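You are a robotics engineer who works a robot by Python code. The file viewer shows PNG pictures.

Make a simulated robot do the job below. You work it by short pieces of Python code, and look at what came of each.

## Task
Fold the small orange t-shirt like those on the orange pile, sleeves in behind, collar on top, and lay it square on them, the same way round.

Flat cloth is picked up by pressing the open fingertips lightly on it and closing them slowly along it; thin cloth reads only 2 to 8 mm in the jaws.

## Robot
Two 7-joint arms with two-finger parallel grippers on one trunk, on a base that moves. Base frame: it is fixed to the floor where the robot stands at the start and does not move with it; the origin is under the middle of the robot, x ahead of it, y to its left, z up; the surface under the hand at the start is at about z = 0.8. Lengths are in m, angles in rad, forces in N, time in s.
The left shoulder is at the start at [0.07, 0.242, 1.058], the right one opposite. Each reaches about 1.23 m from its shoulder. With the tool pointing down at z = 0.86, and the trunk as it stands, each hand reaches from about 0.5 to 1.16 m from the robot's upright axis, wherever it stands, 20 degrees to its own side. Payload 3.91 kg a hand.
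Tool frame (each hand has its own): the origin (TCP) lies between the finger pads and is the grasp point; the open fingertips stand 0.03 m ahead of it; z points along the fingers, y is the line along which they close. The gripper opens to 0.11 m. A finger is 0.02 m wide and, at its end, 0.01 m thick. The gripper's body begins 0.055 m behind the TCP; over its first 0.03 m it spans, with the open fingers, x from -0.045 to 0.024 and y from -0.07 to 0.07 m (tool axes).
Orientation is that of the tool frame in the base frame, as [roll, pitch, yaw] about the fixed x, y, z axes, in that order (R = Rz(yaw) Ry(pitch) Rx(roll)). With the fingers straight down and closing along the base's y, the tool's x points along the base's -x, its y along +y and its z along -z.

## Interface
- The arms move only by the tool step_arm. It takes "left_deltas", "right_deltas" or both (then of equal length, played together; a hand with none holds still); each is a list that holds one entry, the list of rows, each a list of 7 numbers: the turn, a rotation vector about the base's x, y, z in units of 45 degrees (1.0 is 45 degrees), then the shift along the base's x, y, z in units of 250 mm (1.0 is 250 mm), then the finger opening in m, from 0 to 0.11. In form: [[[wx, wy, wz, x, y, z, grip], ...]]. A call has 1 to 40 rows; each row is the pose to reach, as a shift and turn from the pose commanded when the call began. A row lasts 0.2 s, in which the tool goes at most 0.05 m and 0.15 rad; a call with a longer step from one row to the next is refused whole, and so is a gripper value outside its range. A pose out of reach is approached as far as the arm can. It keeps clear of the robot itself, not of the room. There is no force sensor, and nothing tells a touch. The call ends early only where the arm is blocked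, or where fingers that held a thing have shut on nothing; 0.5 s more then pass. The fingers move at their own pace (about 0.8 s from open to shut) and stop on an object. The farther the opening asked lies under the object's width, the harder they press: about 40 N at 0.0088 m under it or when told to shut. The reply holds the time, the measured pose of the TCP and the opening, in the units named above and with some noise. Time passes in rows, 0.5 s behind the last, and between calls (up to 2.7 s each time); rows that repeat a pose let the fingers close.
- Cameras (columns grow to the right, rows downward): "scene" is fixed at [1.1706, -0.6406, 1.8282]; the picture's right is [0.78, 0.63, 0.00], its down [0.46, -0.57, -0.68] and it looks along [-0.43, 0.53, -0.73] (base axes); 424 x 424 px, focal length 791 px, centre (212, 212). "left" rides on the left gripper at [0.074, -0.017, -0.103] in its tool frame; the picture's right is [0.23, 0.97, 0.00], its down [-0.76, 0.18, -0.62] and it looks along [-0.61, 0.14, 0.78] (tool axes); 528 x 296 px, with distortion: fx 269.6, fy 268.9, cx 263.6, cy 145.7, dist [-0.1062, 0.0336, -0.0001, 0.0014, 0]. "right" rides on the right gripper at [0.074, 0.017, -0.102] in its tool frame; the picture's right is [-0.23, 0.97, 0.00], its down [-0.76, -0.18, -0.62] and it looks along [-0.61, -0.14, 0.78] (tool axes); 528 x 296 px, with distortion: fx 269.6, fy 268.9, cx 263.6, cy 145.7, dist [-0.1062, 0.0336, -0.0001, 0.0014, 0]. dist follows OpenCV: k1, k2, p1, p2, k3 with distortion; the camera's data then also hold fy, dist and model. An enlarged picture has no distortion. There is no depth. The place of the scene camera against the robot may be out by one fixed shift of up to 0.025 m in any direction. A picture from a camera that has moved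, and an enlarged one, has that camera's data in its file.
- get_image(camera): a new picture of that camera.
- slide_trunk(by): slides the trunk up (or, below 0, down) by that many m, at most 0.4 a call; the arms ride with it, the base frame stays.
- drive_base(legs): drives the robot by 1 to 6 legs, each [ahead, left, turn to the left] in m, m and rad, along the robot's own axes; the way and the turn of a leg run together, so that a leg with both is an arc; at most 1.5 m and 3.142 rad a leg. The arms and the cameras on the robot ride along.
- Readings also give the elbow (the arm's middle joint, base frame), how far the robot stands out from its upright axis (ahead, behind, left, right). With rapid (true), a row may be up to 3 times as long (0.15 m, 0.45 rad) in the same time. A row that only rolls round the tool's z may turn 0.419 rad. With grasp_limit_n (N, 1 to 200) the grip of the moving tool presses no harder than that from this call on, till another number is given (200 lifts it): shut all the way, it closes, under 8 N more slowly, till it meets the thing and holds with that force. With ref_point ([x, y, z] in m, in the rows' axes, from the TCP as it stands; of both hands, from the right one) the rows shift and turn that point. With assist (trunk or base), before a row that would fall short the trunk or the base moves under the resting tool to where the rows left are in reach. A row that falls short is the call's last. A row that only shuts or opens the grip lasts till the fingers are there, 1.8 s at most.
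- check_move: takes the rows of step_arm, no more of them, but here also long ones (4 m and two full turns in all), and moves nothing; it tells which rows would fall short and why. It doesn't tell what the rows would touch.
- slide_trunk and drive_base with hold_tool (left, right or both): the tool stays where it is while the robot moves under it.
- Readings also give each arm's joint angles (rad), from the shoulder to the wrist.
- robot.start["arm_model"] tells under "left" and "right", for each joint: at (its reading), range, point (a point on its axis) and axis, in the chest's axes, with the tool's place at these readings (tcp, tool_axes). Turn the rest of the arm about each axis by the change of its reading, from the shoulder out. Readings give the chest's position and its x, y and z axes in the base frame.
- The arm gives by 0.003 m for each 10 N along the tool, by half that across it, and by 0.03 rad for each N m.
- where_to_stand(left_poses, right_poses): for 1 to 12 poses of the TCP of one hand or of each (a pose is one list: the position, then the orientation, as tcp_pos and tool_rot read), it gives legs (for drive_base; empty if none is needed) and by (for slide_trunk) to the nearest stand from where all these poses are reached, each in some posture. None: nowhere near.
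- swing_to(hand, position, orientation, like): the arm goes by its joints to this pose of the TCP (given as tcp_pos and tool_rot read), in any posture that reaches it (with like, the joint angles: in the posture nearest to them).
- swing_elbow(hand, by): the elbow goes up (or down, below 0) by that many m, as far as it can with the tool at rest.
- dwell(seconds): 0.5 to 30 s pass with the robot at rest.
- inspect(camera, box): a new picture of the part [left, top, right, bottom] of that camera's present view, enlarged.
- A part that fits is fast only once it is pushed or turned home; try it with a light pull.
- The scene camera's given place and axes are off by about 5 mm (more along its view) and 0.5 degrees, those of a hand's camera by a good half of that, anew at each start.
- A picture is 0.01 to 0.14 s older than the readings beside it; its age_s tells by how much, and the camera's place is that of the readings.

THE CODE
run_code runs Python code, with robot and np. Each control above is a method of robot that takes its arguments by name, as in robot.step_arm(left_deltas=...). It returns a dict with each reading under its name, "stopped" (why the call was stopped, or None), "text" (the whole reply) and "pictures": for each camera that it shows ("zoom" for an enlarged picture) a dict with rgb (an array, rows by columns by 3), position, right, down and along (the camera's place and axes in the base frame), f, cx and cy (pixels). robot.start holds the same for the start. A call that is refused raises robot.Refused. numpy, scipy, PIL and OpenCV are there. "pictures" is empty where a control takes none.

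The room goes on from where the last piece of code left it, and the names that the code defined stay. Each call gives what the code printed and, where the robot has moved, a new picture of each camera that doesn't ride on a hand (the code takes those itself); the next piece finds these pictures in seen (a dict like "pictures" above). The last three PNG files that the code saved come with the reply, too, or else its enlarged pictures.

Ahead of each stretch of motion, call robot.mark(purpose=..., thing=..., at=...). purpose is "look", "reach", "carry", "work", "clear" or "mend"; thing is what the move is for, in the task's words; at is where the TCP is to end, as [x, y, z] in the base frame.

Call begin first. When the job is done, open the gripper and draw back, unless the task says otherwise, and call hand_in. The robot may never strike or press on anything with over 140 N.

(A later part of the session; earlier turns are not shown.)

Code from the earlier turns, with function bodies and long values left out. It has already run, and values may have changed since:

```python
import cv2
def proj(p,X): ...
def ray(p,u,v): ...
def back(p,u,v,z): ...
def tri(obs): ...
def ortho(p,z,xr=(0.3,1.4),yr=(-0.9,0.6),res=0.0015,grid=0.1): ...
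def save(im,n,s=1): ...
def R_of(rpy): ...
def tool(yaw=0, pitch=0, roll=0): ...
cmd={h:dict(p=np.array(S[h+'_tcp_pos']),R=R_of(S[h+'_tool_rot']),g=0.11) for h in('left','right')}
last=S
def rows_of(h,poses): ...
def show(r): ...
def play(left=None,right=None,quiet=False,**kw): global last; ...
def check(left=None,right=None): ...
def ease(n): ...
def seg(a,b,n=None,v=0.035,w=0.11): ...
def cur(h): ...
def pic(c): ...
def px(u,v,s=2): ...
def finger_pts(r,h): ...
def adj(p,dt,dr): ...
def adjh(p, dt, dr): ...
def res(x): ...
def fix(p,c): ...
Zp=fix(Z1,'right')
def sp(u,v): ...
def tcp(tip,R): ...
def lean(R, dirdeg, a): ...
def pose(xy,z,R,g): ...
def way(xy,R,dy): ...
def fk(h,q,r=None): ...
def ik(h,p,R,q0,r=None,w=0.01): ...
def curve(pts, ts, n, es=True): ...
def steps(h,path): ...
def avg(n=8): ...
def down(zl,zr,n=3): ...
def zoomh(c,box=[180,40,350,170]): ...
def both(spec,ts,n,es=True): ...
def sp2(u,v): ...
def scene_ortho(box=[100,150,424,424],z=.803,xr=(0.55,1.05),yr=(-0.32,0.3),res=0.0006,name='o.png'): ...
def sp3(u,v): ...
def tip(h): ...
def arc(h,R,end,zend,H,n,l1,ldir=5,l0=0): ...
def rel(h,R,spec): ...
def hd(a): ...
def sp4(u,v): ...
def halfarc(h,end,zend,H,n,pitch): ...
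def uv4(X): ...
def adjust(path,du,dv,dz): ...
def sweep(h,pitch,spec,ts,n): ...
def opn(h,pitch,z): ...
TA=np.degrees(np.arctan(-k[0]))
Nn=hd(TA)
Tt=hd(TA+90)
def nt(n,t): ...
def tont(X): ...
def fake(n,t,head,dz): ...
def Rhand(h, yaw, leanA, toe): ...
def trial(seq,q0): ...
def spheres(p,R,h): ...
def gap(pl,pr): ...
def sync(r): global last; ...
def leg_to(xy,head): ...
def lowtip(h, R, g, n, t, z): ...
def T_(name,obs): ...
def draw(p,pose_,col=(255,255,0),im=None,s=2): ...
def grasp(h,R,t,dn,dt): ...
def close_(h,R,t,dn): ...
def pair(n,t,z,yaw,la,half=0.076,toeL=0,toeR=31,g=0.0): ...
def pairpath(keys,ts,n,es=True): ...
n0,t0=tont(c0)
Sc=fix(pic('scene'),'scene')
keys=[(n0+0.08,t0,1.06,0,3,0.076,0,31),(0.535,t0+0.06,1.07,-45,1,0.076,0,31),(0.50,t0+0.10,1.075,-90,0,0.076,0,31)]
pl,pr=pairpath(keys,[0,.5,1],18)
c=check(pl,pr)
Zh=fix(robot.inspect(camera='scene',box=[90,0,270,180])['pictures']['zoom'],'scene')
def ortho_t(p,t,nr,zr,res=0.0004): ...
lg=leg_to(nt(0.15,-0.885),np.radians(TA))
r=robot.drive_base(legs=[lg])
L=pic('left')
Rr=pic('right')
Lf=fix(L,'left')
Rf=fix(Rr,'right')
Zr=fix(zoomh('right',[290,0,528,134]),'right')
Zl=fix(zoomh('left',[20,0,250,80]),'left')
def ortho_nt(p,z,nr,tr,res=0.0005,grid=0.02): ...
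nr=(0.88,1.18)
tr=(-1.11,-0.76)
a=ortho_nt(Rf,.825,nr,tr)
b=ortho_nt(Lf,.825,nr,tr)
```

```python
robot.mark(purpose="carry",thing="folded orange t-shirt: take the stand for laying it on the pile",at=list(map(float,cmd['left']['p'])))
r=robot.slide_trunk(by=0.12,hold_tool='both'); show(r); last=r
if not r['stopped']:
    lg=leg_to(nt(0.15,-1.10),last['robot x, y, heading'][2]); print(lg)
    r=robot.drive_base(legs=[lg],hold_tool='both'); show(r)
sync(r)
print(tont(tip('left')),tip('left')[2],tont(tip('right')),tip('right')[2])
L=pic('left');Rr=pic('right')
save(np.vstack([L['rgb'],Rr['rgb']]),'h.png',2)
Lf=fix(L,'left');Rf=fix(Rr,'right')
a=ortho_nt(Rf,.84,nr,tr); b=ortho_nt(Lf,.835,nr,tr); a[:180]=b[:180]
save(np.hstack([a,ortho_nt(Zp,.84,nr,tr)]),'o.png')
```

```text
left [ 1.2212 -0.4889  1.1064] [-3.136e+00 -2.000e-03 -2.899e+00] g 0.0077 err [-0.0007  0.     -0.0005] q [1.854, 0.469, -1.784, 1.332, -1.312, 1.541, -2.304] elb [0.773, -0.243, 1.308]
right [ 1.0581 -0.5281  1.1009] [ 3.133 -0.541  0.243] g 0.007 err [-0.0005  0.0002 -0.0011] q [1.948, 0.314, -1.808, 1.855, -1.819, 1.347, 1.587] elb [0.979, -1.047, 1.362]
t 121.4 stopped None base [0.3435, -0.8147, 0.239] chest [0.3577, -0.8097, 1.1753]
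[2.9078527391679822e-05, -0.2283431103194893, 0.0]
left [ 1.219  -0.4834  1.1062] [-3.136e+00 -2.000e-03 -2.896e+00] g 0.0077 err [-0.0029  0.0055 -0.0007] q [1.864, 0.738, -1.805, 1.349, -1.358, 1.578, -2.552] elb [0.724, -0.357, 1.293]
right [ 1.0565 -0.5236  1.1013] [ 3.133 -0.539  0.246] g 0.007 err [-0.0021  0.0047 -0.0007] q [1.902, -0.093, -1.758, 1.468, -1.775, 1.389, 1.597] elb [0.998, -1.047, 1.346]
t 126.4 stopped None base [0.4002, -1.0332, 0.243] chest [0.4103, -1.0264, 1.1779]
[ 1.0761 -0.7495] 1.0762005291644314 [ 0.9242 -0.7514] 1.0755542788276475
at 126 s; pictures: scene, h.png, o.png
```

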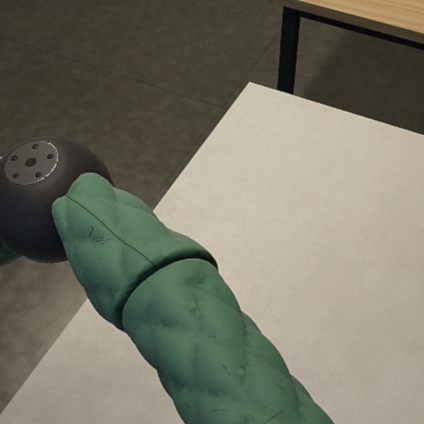

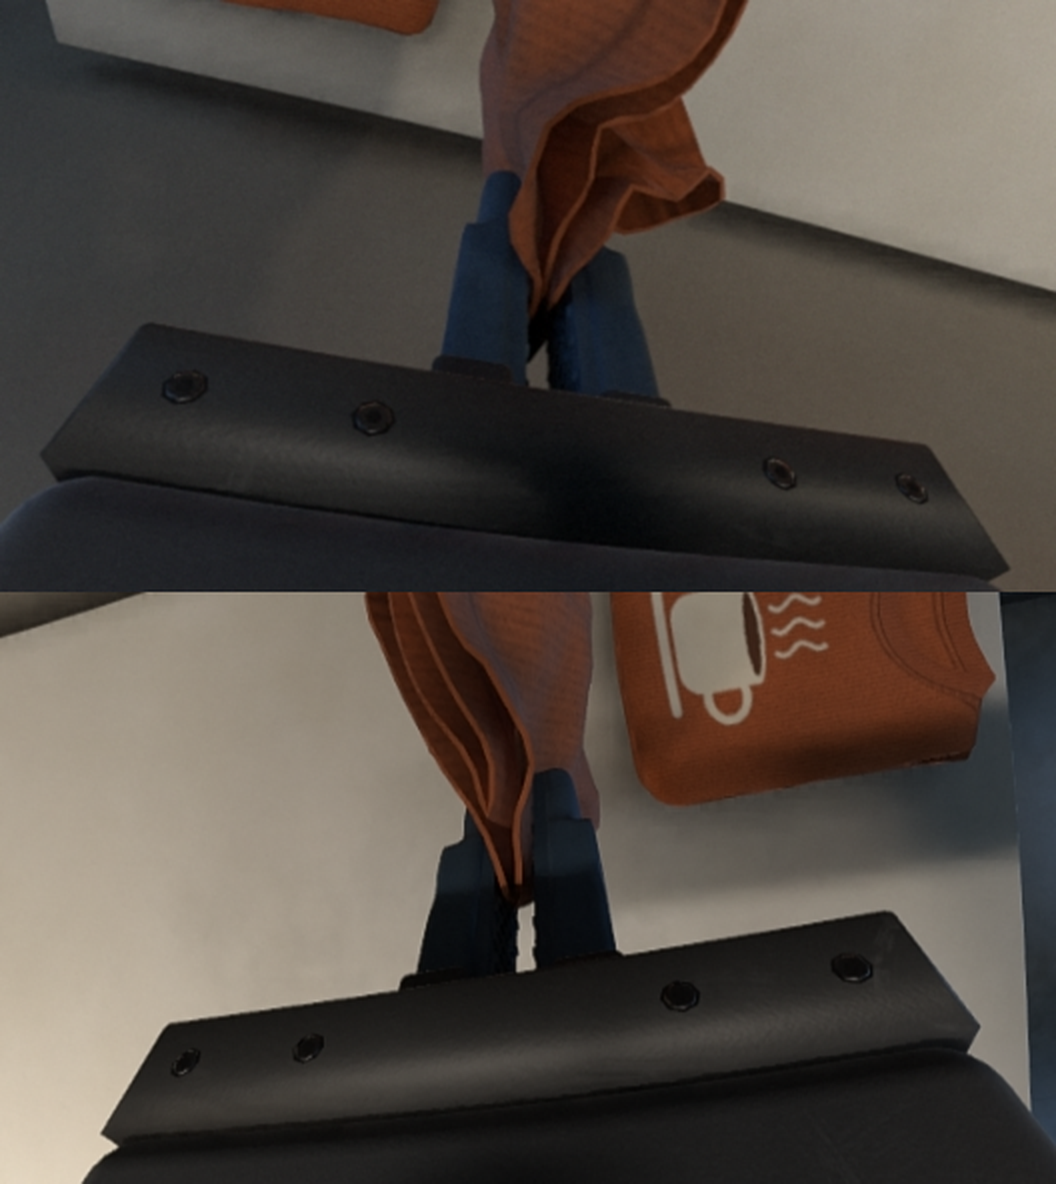

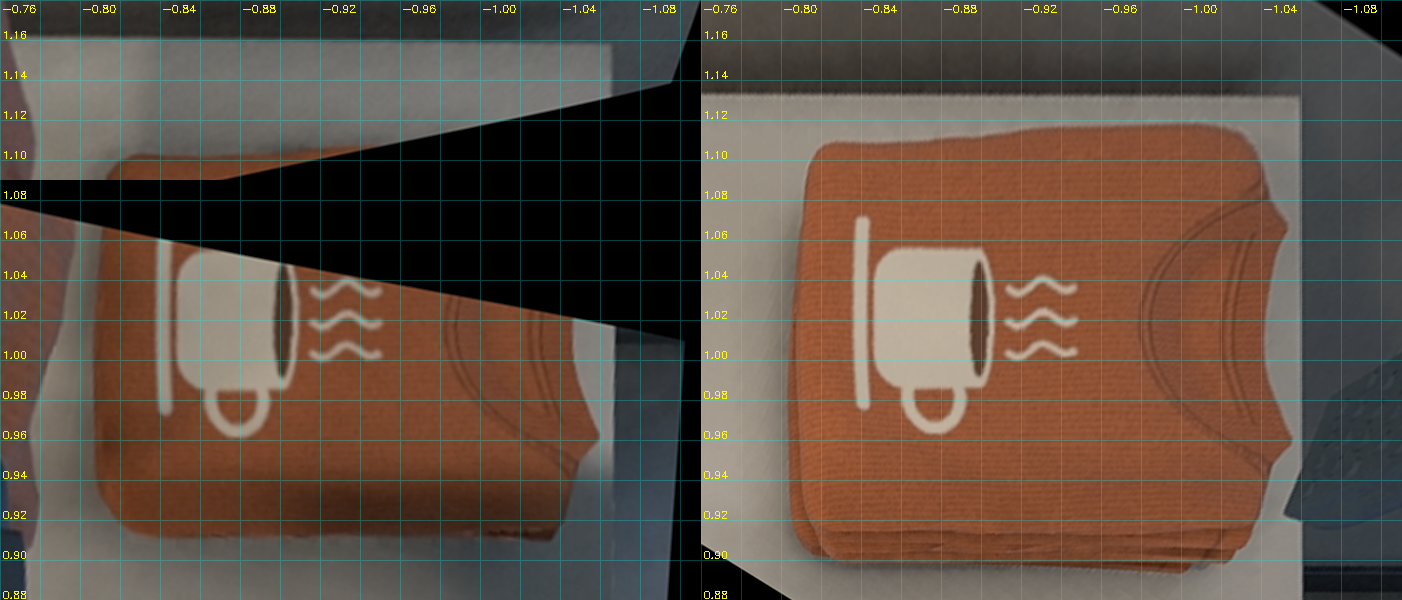

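```python
c0=(tip('left')+tip('right'))/2; n1,t1=tont(c0); NP=1.012
keys=[(n1,t1,c0[2],-89.3,0,.076,0,31),(NP-0.002,-0.80,1.068,-90,0,.076,0,31),(NP,-0.813,1.052,-90,0,.076,0,31)]
pa,pb=pairpath(keys,[0,.7,1],9)
keys2=[keys[-1],(NP,-0.817,1.032,-90,-2,.076,0,31),(NP,-0.86,1.004,-90,-15,.076,0,31),(NP,-0.92,0.955,-90,-33,.076,0,31),(NP,-0.97,0.902,-90,-46,.076,0,31),(NP,-1.002,0.859,-90,-52,.076,0,31)]
DL,DR=pairpath(keys2,[0,.12,.32,.58,.82,1],24)
print(steps('left',pa+DL),steps('right',pb+DR),gap(pa+DL,pb+DR)); c=check(pa+DL,pb+DR); print(c)
print('max n',max((q[:2]@Nn+r_) for p,R,_ in pa+DL for q,r_ in spheres(p,R,'left')))
if 'every row' in c:
    robot.mark(purpose="carry",thing="folded orange t-shirt, onto the orange pile",at=list(map(float,DL[-1][0])))
    play(pa+DL[:10],pb+DR[:10])
    L=pic('left');Rr=pic('right')
    save(np.vstack([L['rgb'],Rr['rgb']]),'h.png',2)
    Lf=fix(L,'left');Rf=fix(Rr,'right')
    save(np.hstack([ortho_nt(Rf,.85,nr,tr),ortho_nt(Lf,.85,nr,tr)]),'o.png')
    print(tont(tip('left')),tip('left')[2])
```

```text
(np.float64(0.018), 0.067) (np.float64(0.018), 0.067) 0.041
every row is in reach
max n 1.1460000000000006
left [ 1.2621 -0.6149  1.0196] [ 2.787e+00  2.000e-03 -2.913e+00] g 0.0077 err [ 0. -0. -0.] q [1.829, 0.478, -1.943, 1.344, -1.546, 1.628, -2.339] elb [0.825, -0.454, 1.292]
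right [ 1.0987 -0.6525  1.0159] [-2.737 -0.503  0.028] g 0.0068 err [-0.     -0.0008  0.0003] q [1.752, 0.251, -1.773, 1.798, -2.046, 1.089, 1.834] elb [1.059, -1.223, 1.267]
t 131.3 stopped None base [0.4002, -1.0331, 0.243] chest [0.4124, -1.0303, 1.1779]
[ 1.088  -0.8768] 0.9914405229952009
at 131 s; pictures: scene, h.png, o.png
```

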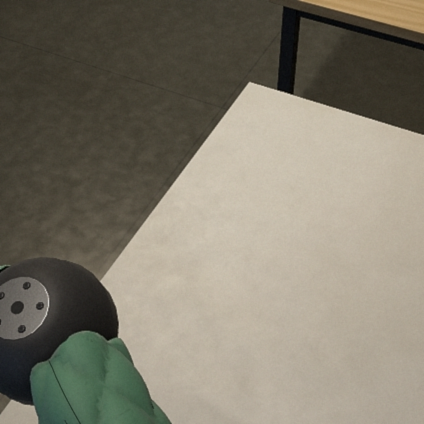

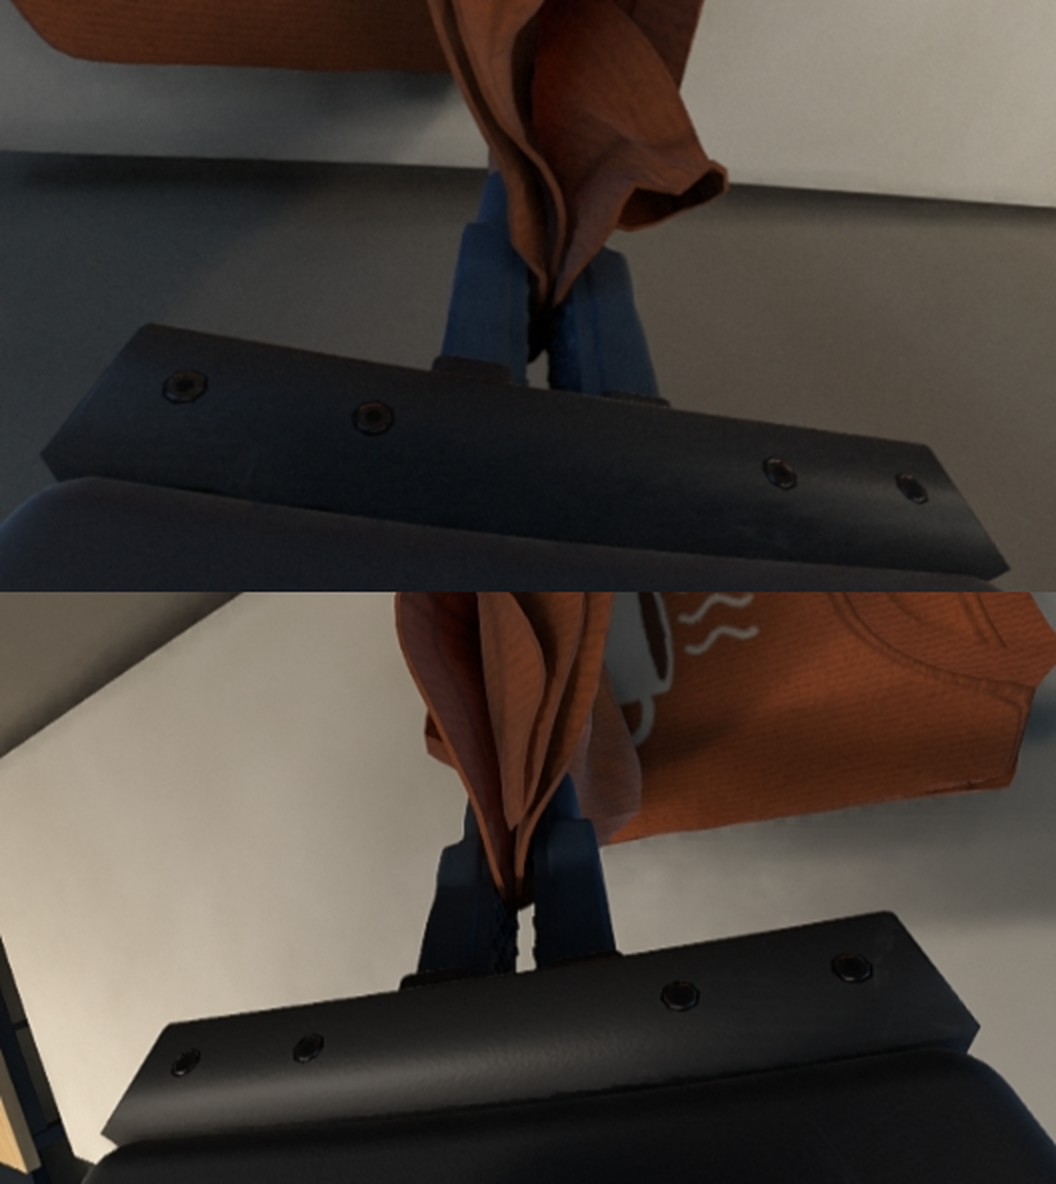

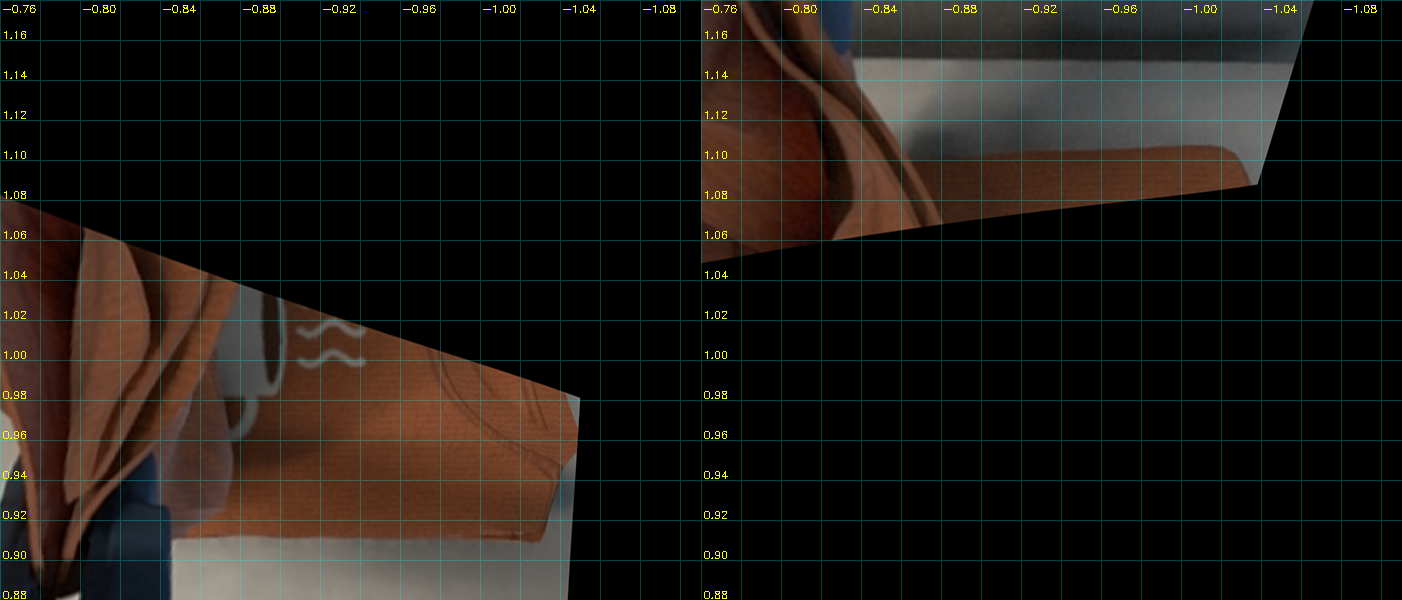

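```python
robot.mark(purpose="carry",thing="folded orange t-shirt, onto the orange pile",at=list(map(float,DL[-1][0])))
play(DL[10:],DR[10:])
L=pic('left');Rr=pic('right')
def bright(a,g=0.7): return np.clip((a/255.)**g*255,0,255).astype(np.uint8)
save(bright(np.vstack([L['rgb'],Rr['rgb']])),'h.png',2)
print(tont(tip('left')),tip('left')[2])
```

```text
left [ 1.2939 -0.7496  0.8774] [ 2.234e+00  2.000e-03 -2.913e+00] g 0.0077 err [ 0.0002  0.     -0.0001] q [1.674, 0.061, -2.169, 1.077, -1.724, 1.841, -2.201] elb [0.933, -0.65, 1.213]
right [ 1.1312 -0.7852  0.8743] [-2.157 -0.323 -0.216] g 0.007 err [ 0.0013 -0.0005 -0.0005] q [1.333, 0.63, -1.67, 1.946, -2.587, 0.574, 2.08] elb [1.026, -1.426, 1.067]
t 135.3 stopped None base [0.4002, -1.0331, 0.243] chest [0.4121, -1.033, 1.1773]
[ 1.088 -1.002] 0.859
at 135 s; pictures: scene, h.png
```

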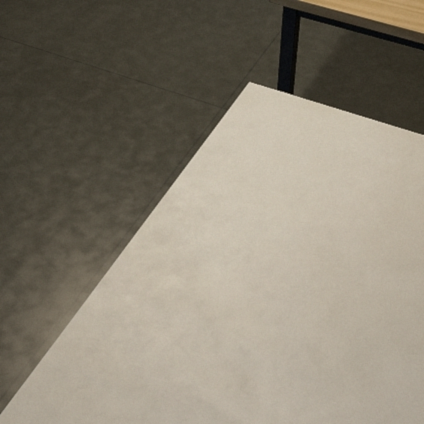

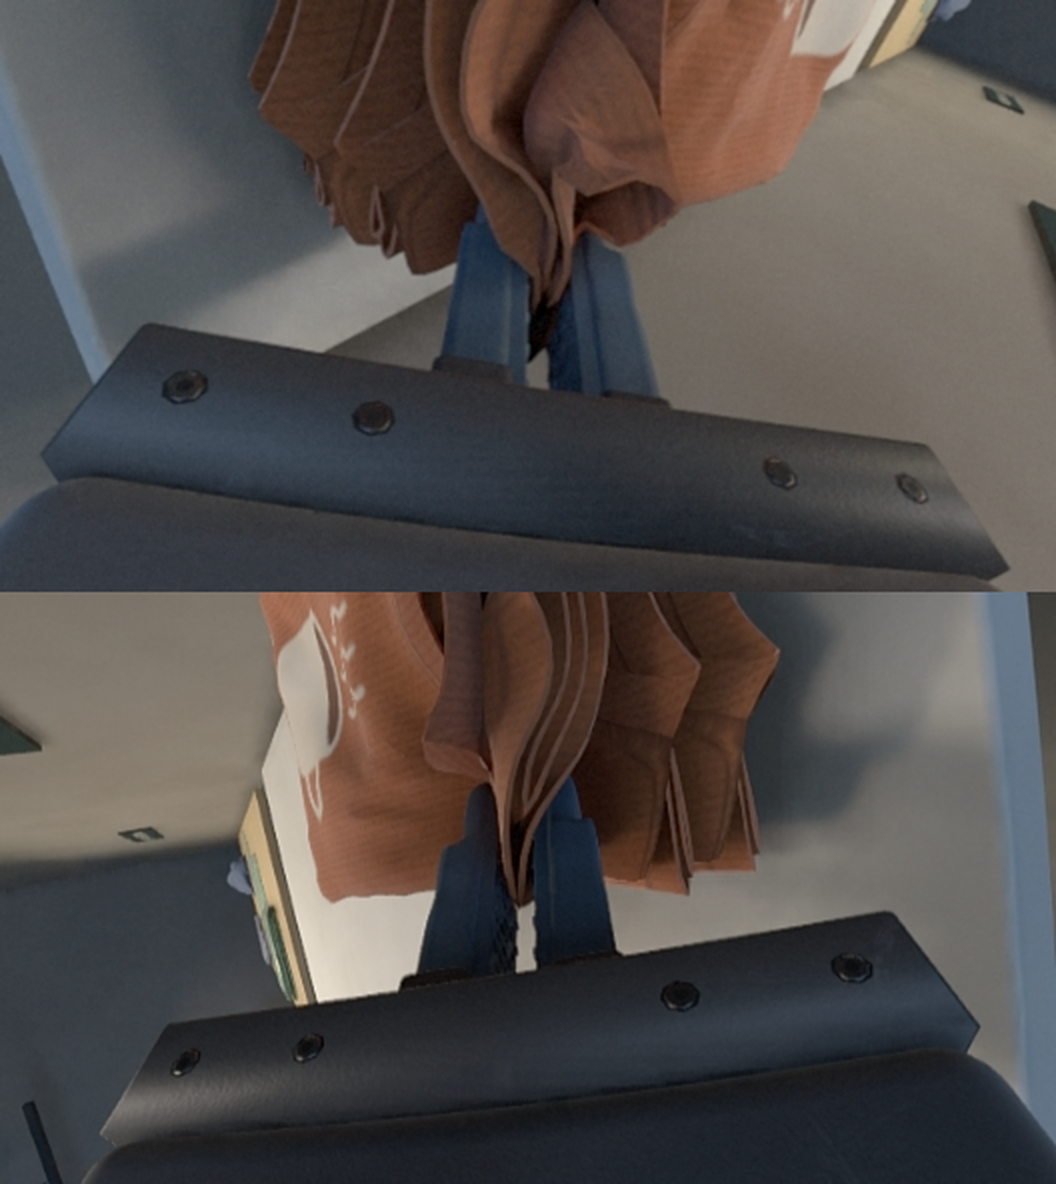

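```python
Lf2=fix(L,'left');Rf2=fix(Rr,'right')
T_('top pile shirt near collar tip',[(Rf2,*px(700,660-592)),(Zp,*px(290,384))])
T_('top pile shirt near corner',[(Rf2,*px(689,880-592)),(Zp,*px(258,316))])
for u,v in((780,652),(756,862)): X=back(Rf2,*px(u,v-592),0.806); print('low shirt',tont(X))
# my packet's print, against the pile's
for name,(u,v) in(('handle',(319,815)),('steam near',(355,715))):
    for z in(0.865,0.875): print(name,z,tont(back(Rf2,*px(u,v-592),z)))
Zl=zoomh('left',[200,0,440,150]); Zr=zoomh('right',[120,0,400,170])
save(bright(np.vstack([Zl['rgb'],Zr['rgb']])),'z1.png',2)
```

```text
top pile shirt near collar tip [ 0.9612 -1.0559] 0.8384 [array([0.1, 0.1]), array([-0. ,  0.1])]
top pile shirt near corner [ 0.9149 -1.0388] 0.8374 [array([-4. , -6.8]), array([-3.6, -2.2])]
low shirt [ 0.964  -1.0551]
low shirt [ 0.9098 -1.0379]
handle 0.865 [ 0.9685 -0.7325]
handle 0.875 [ 0.9636 -0.7875]
steam near 0.865 [ 1.0002 -0.877 ]
steam near 0.875 [ 0.991  -0.9122]
at 135 s; pictures: z1.png
```

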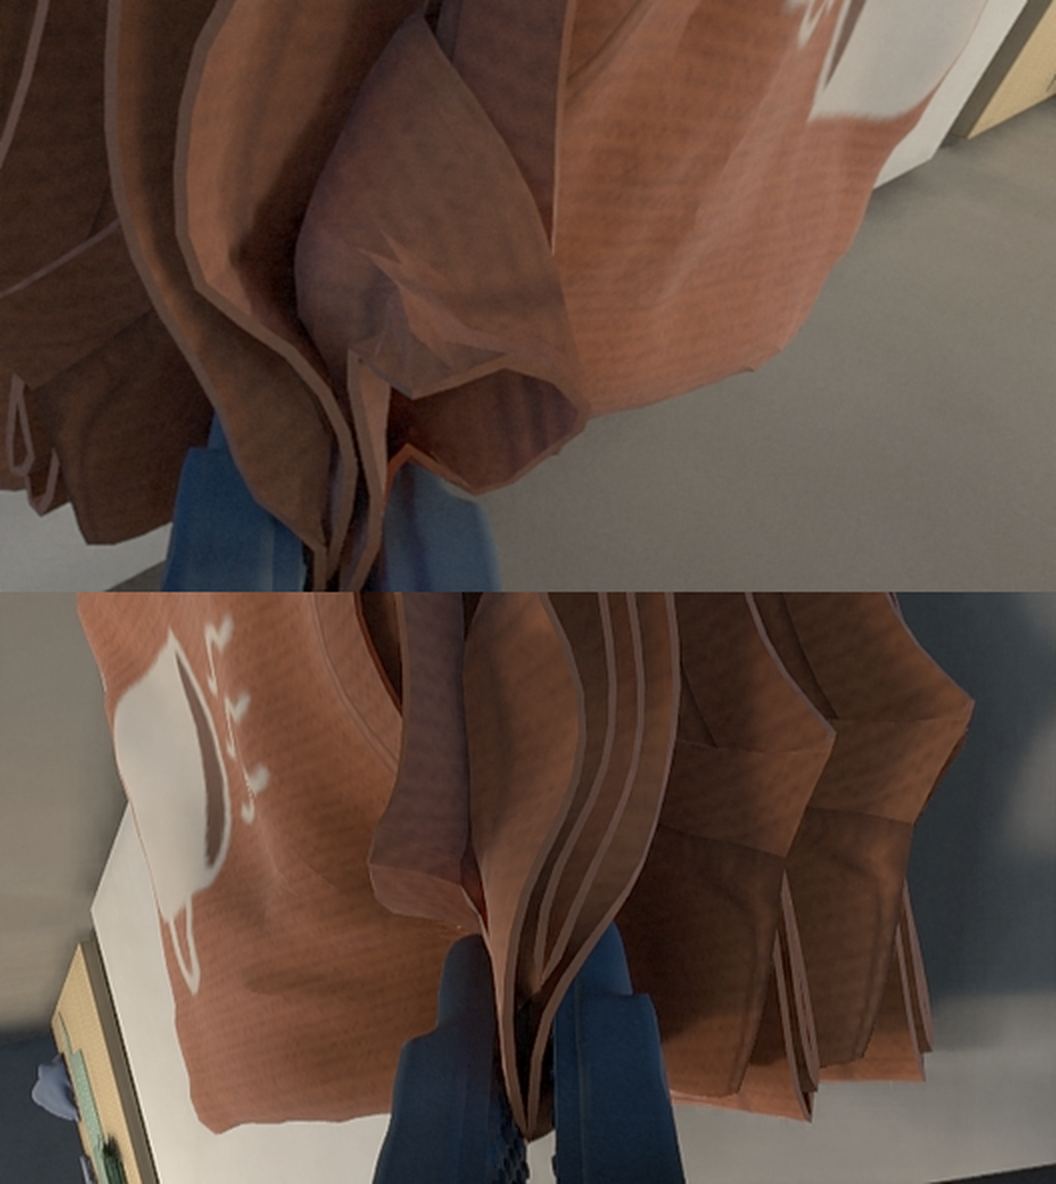

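```python
def release(h):
    p,R,_=cur(h); y=R.apply([0,1,0]); y=y if y[2]>0 else -y; T3=np.r_[Tt,0]
    out=[(p+y*(g-0.007)/2+[0,0,dz],R,g) for g,dz in((0.016,-0.001),(0.026,-0.002),(0.03,-0.003))]
    b=out[-1]
    return out+curve([b,(b[0]-0.04*T3,R,0.03),(b[0]-0.075*T3+[0,0,0.004],R,0.03)],[0,.55,1],9)
pl=release('left'); pr=release('right')
print(steps('left',pl),steps('right',pr)); c=check(pl,pr); print(c)
if 'every row' in c:
    robot.mark(purpose="clear",thing="folded orange t-shirt on the pile",at=list(map(float,pl[-1][0])))
    play(pl,pr)
    L=pic('left');Rr=pic('right')
    save(bright(np.vstack([L['rgb'],Rr['rgb']])),'h.png',2)
    Zl=zoomh('left',[120,0,400,157]); Zr=zoomh('right',[120,0,400,157])
    save(bright(np.vstack([Zl['rgb'],Zr['rgb']])),'z1.png',2)
```

```text
(np.float64(0.011), 0.0) (np.float64(0.011), 0.0)
every row is in reach
left [ 1.3096 -0.8158  0.8873] [ 2.23   0.    -2.913] g 0.0299 err [ 0.0003 -0.     -0.0002] q [1.655, -0.045, -2.149, 0.97, -1.703, 1.881, -2.218] elb [0.945, -0.707, 1.203]
right [ 1.146  -0.8511  0.884 ] [-2.156 -0.321 -0.216] g 0.0301 err [ 0.0005 -0.0003 -0.0009] q [1.375, 0.749, -1.707, 1.993, -2.525, 0.503, 2.026] elb [1.006, -1.486, 1.092]
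t 138.3 stopped None base [0.4002, -1.0331, 0.243] chest [0.4124, -1.0341, 1.1781]
at 138 s; pictures: scene, h.png, z1.png
```

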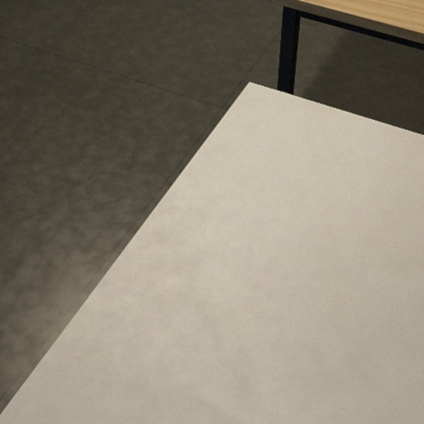

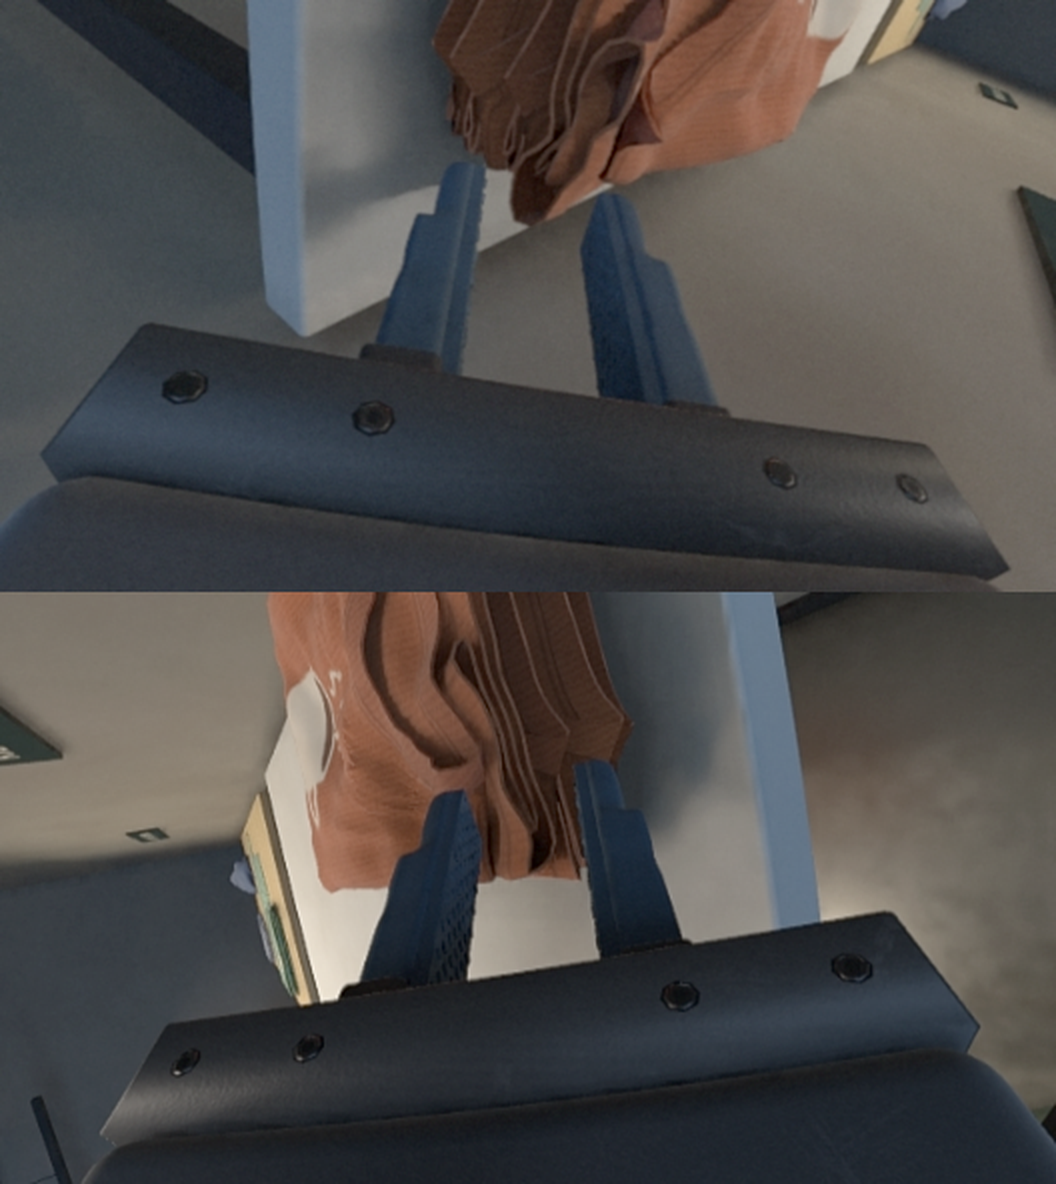

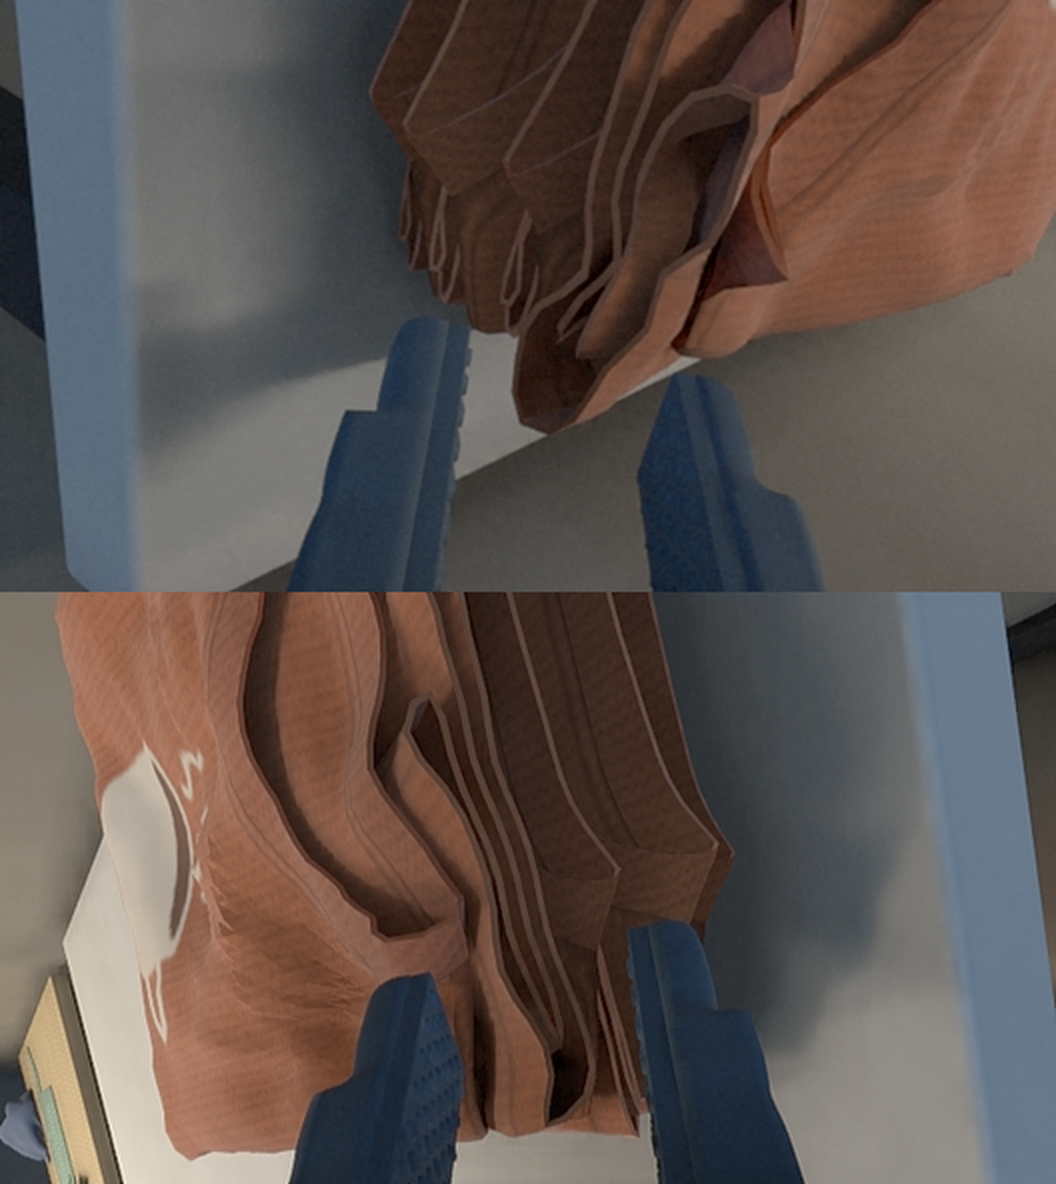

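```python
pl=curve([cur('left'),pose(nt(1.075,-1.075),0.93,Rhand('left',-90,-38,0),0.05),pose(nt(0.99,-1.01),1.03,Rhand('left',-90,-15,0),0.09),pose(nt(0.89,-0.93),1.08,Rhand('left',-90,0,0),0.11)],[0,.27,.65,1],15)
pr=curve([cur('right'),pose(nt(0.90,-1.11),0.93,Rhand('right',-90,-38,29),0.05),pose(nt(0.80,-1.19),1.01,Rhand('right',-80,-15,22),0.09),pose(nt(0.72,-1.27),1.05,Rhand('right',-65,0,15),0.11)],[0,.27,.65,1],15)
print(steps('left',pl),steps('right',pr),gap(pl,pr)); c=check(pl,pr); print(c)
if 'every row' in c:
    robot.mark(purpose="clear",thing="folded orange t-shirt on the pile",at=list(map(float,pl[-1][0])))
    play(pl,pr)
    L=pic('left'); Lf=fix(L,'left')
    save(bright(L['rgb']),'h.png',2)
    uv=proj(Lf,np.array([np.r_[nt(n_,t_),z_] for n_ in(0.89,1.13) for t_ in(-0.79,-1.08) for z_ in (0.80,0.87)])); box=[max(0,int(uv[:,0].min())),max(0,int(uv[:,1].min())),int(uv[:,0].max()),int(uv[:,1].max())]
    Zf=fix(zoomh('left',box),'left'); save(bright(Zf['rgb'][::-1,::-1]),'z1.png',2)
    save(np.hstack([ortho_nt(Zf,.865,nr,tr),ortho_nt(Zp,.84,nr,tr)]),'o.png')
```

```text
(np.float64(0.04), 0.09) (np.float64(0.035), 0.107) 0.044
every row is in reach
left [ 1.0787 -0.7019  1.1098] [ 3.140e+00 -2.000e-03 -2.908e+00] g 0.11 err [-0.0004 -0.0001 -0.0002] q [1.88, 0.757, -1.721, 1.873, -1.346, 1.564, -2.051] elb [0.714, -0.351, 1.3]
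right [ 0.9857 -1.0766  1.0785] [-3.14  -0.262  0.665] g 0.1082 err [ 0.0004 -0.0001 -0.0005] q [2.154, 0.979, -1.998, 2.405, -1.531, 1.23, 0.967] elb [0.903, -1.603, 1.347]
t 141.8 stopped None base [0.4002, -1.0331, 0.243] chest [0.408, -1.0321, 1.1777]
at 142 s; pictures: scene, h.png, z1.png, o.png
```

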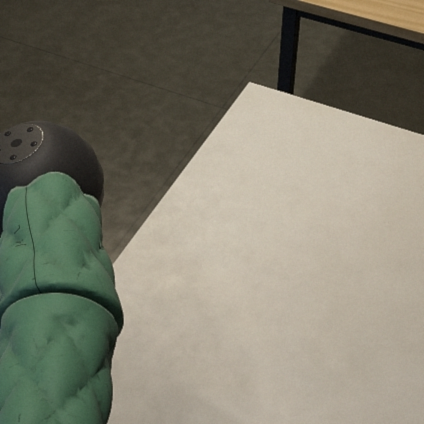

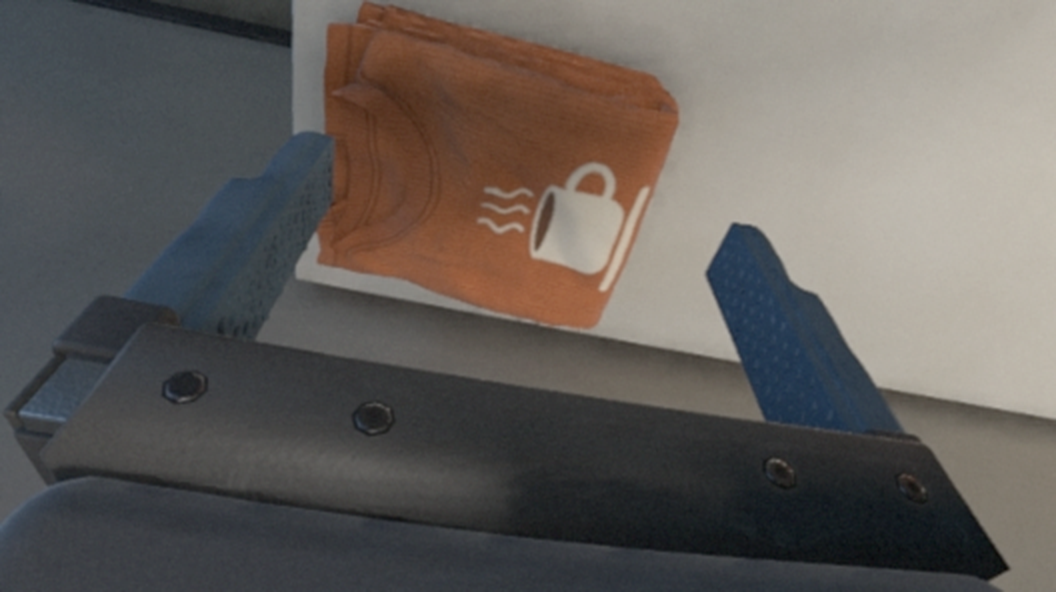

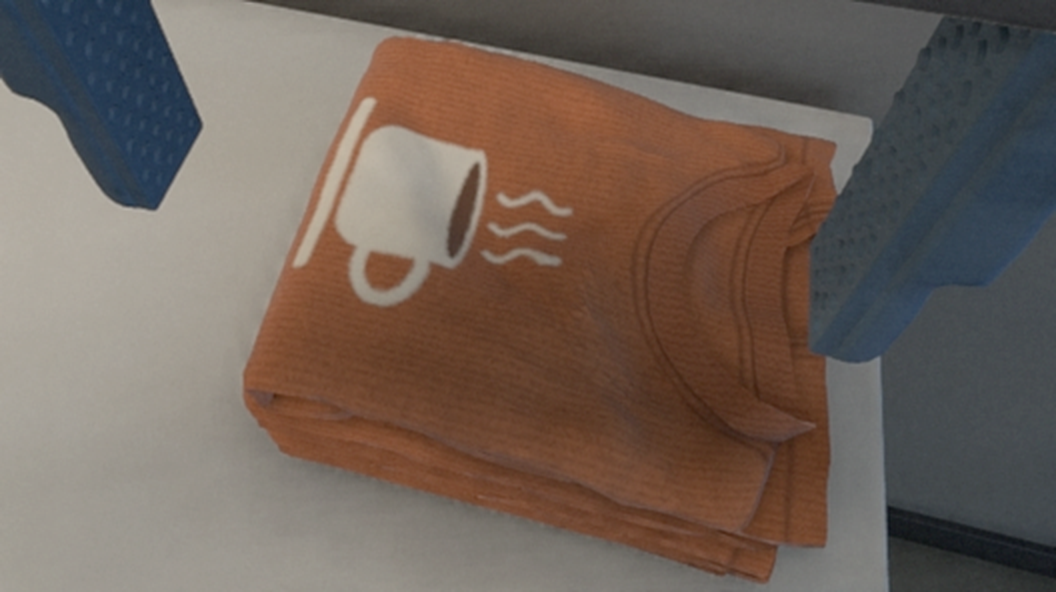

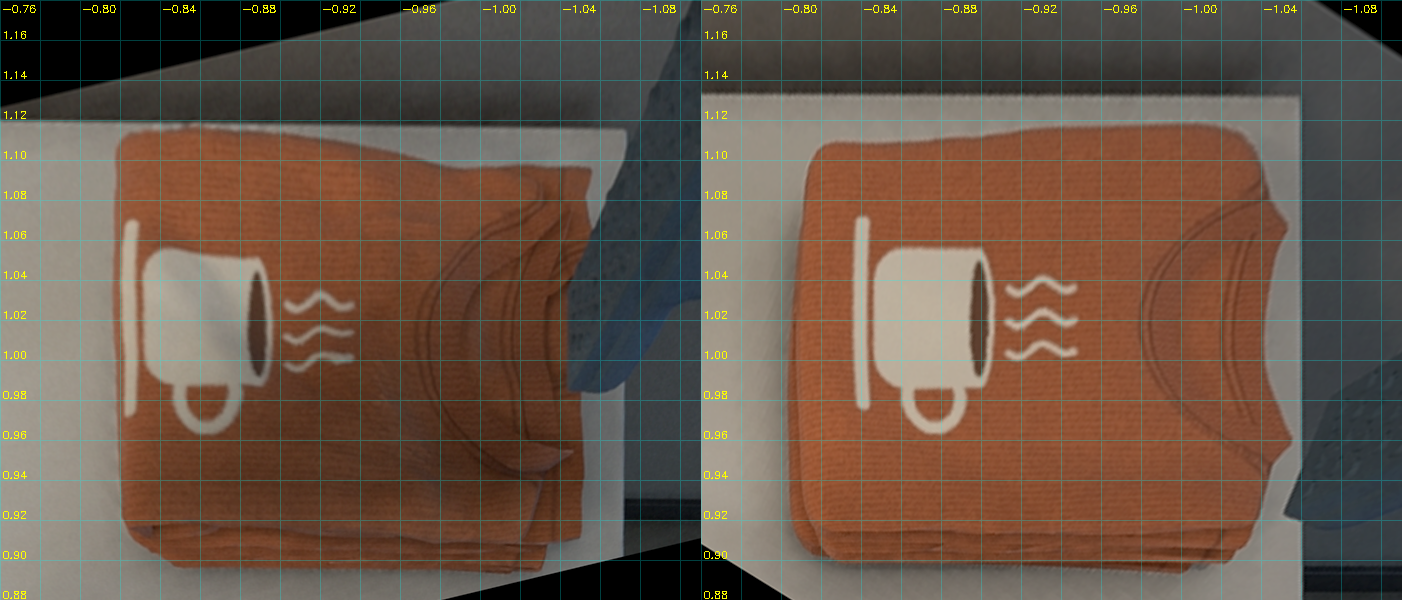

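```python
Zr_=fix(Zr,'right'); Zl_=fix(Zl,'left')
def fl(u,v): return px(1055-u,591-v)
T_('near collar tip',[(Zf,*fl(815,426)),(Zr_,*px(464,930-592))])
T_('cup rim handle side',[(Zf,*fl(456,267)),(Zr_,*px(172,958-592))])
T_('cup rim other side',[(Zf,*fl(486,152)),(Zr_,*px(147,746-592))])
T_('handle',[(Zf,*fl(384,305)),(Zr_,*px(163,1040-592))])
T_('near hem corner',[(Zf,*fl(826,546)),(Zr_,*px(552,1122-592))])
T_('near fold corner',[(Zf,*fl(247,385)),(Zr_,*px(187,1158-592))])
T_('far hem corner',[(Zf,*fl(836,145)),(Zl_,*px(552,432))])
T_('far shoulder corner',[(Zf,*fl(785,135)),(Zl_,*px(685,352))])
T_('far fold corner',[(Zf,*fl(385,38)),(Zl_,*px(1030,258))])
print('pile low corner now',tont(back(Zf,*fl(768,581),0.803)),'before',tont(back(Zp,*px(276,247),0.803)))
Rr=pic('right'); save(bright(Rr['rgb']),'h.png',2)
Zg=zoomh('left',[150,0,270,140]); save(bright(Zg['rgb'][::-1,::-1]),'z1.png',2)
```

```text
near collar tip [ 0.9538 -1.0461] 0.8656 [array([ 0. , -0.2]), array([-0.2, -0.4])]
cup rim handle side [ 0.977  -0.8962] 0.887 [array([ 0.1, -0.2]), array([-0.2, -0.2])]
cup rim other side [ 1.0409 -0.8933] 0.8795 [array([ 0.1, -0.2]), array([-0.3, -0.4])]
handle [ 0.9537 -0.8733] 0.8907 [array([-0.3,  1.2]), array([0.9, 1.2])]
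near hem corner [ 0.915  -1.0521] 0.8581 [array([0.3, 2.2]), array([1.8, 3.4])]
near fold corner [ 0.9128 -0.8314] 0.885 [array([-0.2,  1. ]), array([0.5, 0.8])]
far hem corner [ 1.1005 -1.0576] 0.8611 [array([-0.8,  2.2]), array([-1.5, -6.2])]
far shoulder corner [ 1.0905 -1.0301] 0.8698 [array([ 0.1, -0.3]), array([0.2, 1. ])]
far fold corner [ 1.096  -0.8287] 0.8884 [array([-1. ,  3.7]), array([-0.8, -5.8])]
pile low corner now [ 0.9096 -1.0451] before [ 0.9066 -1.0227]
at 142 s; pictures: h.png, z1.png
```

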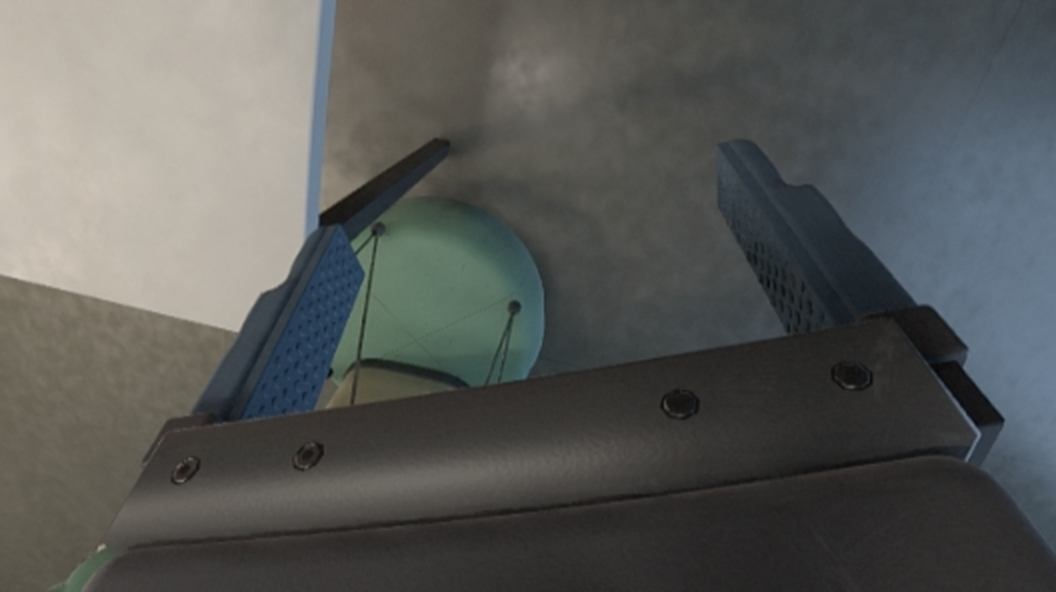

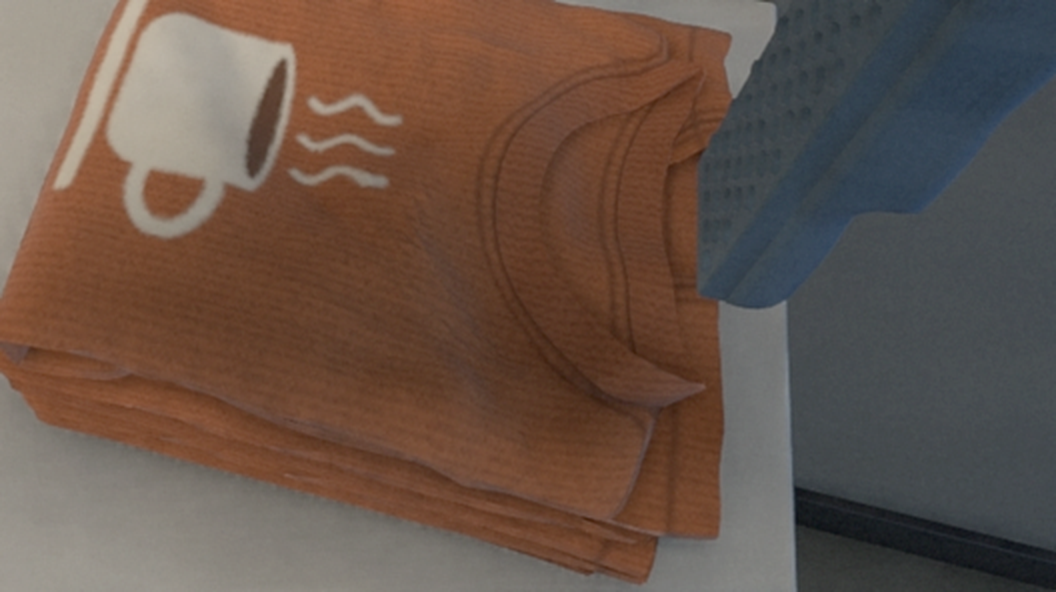

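```python
RP=Rhand('left',0,0,0)
a=curve([cur('left'),pose(nt(0.98,-0.86),0.96,Rhand('left',-15,0,0),0.11),pose(nt(1.008,-0.842),0.905,RP,0.11)],[0,.75,1],15)
b=seg(a[-1],pose(nt(1.008,-0.842),0.861,RP,0.11),6); b+=[b[-1]]*2
print(steps('left',a+b),gap(a+b,[cur('right')]*len(a+b))); c=check(left=a+b); print(c)
if 'every row' in c:
    robot.mark(purpose="work",thing="folded orange t-shirt on the pile: pat its fold flat",at=list(map(float,b[-1][0])))
    play(left=a+b)
    L=pic('left'); save(bright(L['rgb']),'h.png',2)
```

```text
(np.float64(0.02), 0.149) 0.276
every row is in reach
left [ 1.1738 -0.5888  0.8913] [ 3.136  0.004 -1.344] g 0.11 err [-0.      0.0004  0.0003] q [1.682, 0.73, -1.904, 1.58, -1.492, 1.311, -0.759] elb [0.741, -0.356, 1.214]
right [ 0.986  -1.0765  1.0788] [-3.138 -0.262  0.663] g 0.1082 err [ 0.0007 -0.     -0.0002] q [2.155, 0.979, -1.997, 2.407, -1.529, 1.232, 0.97] elb [0.903, -1.603, 1.348]
t 146.4 stopped None base [0.4002, -1.0331, 0.243] chest [0.4092, -1.0321, 1.1779]
at 146 s; pictures: scene, h.png
```

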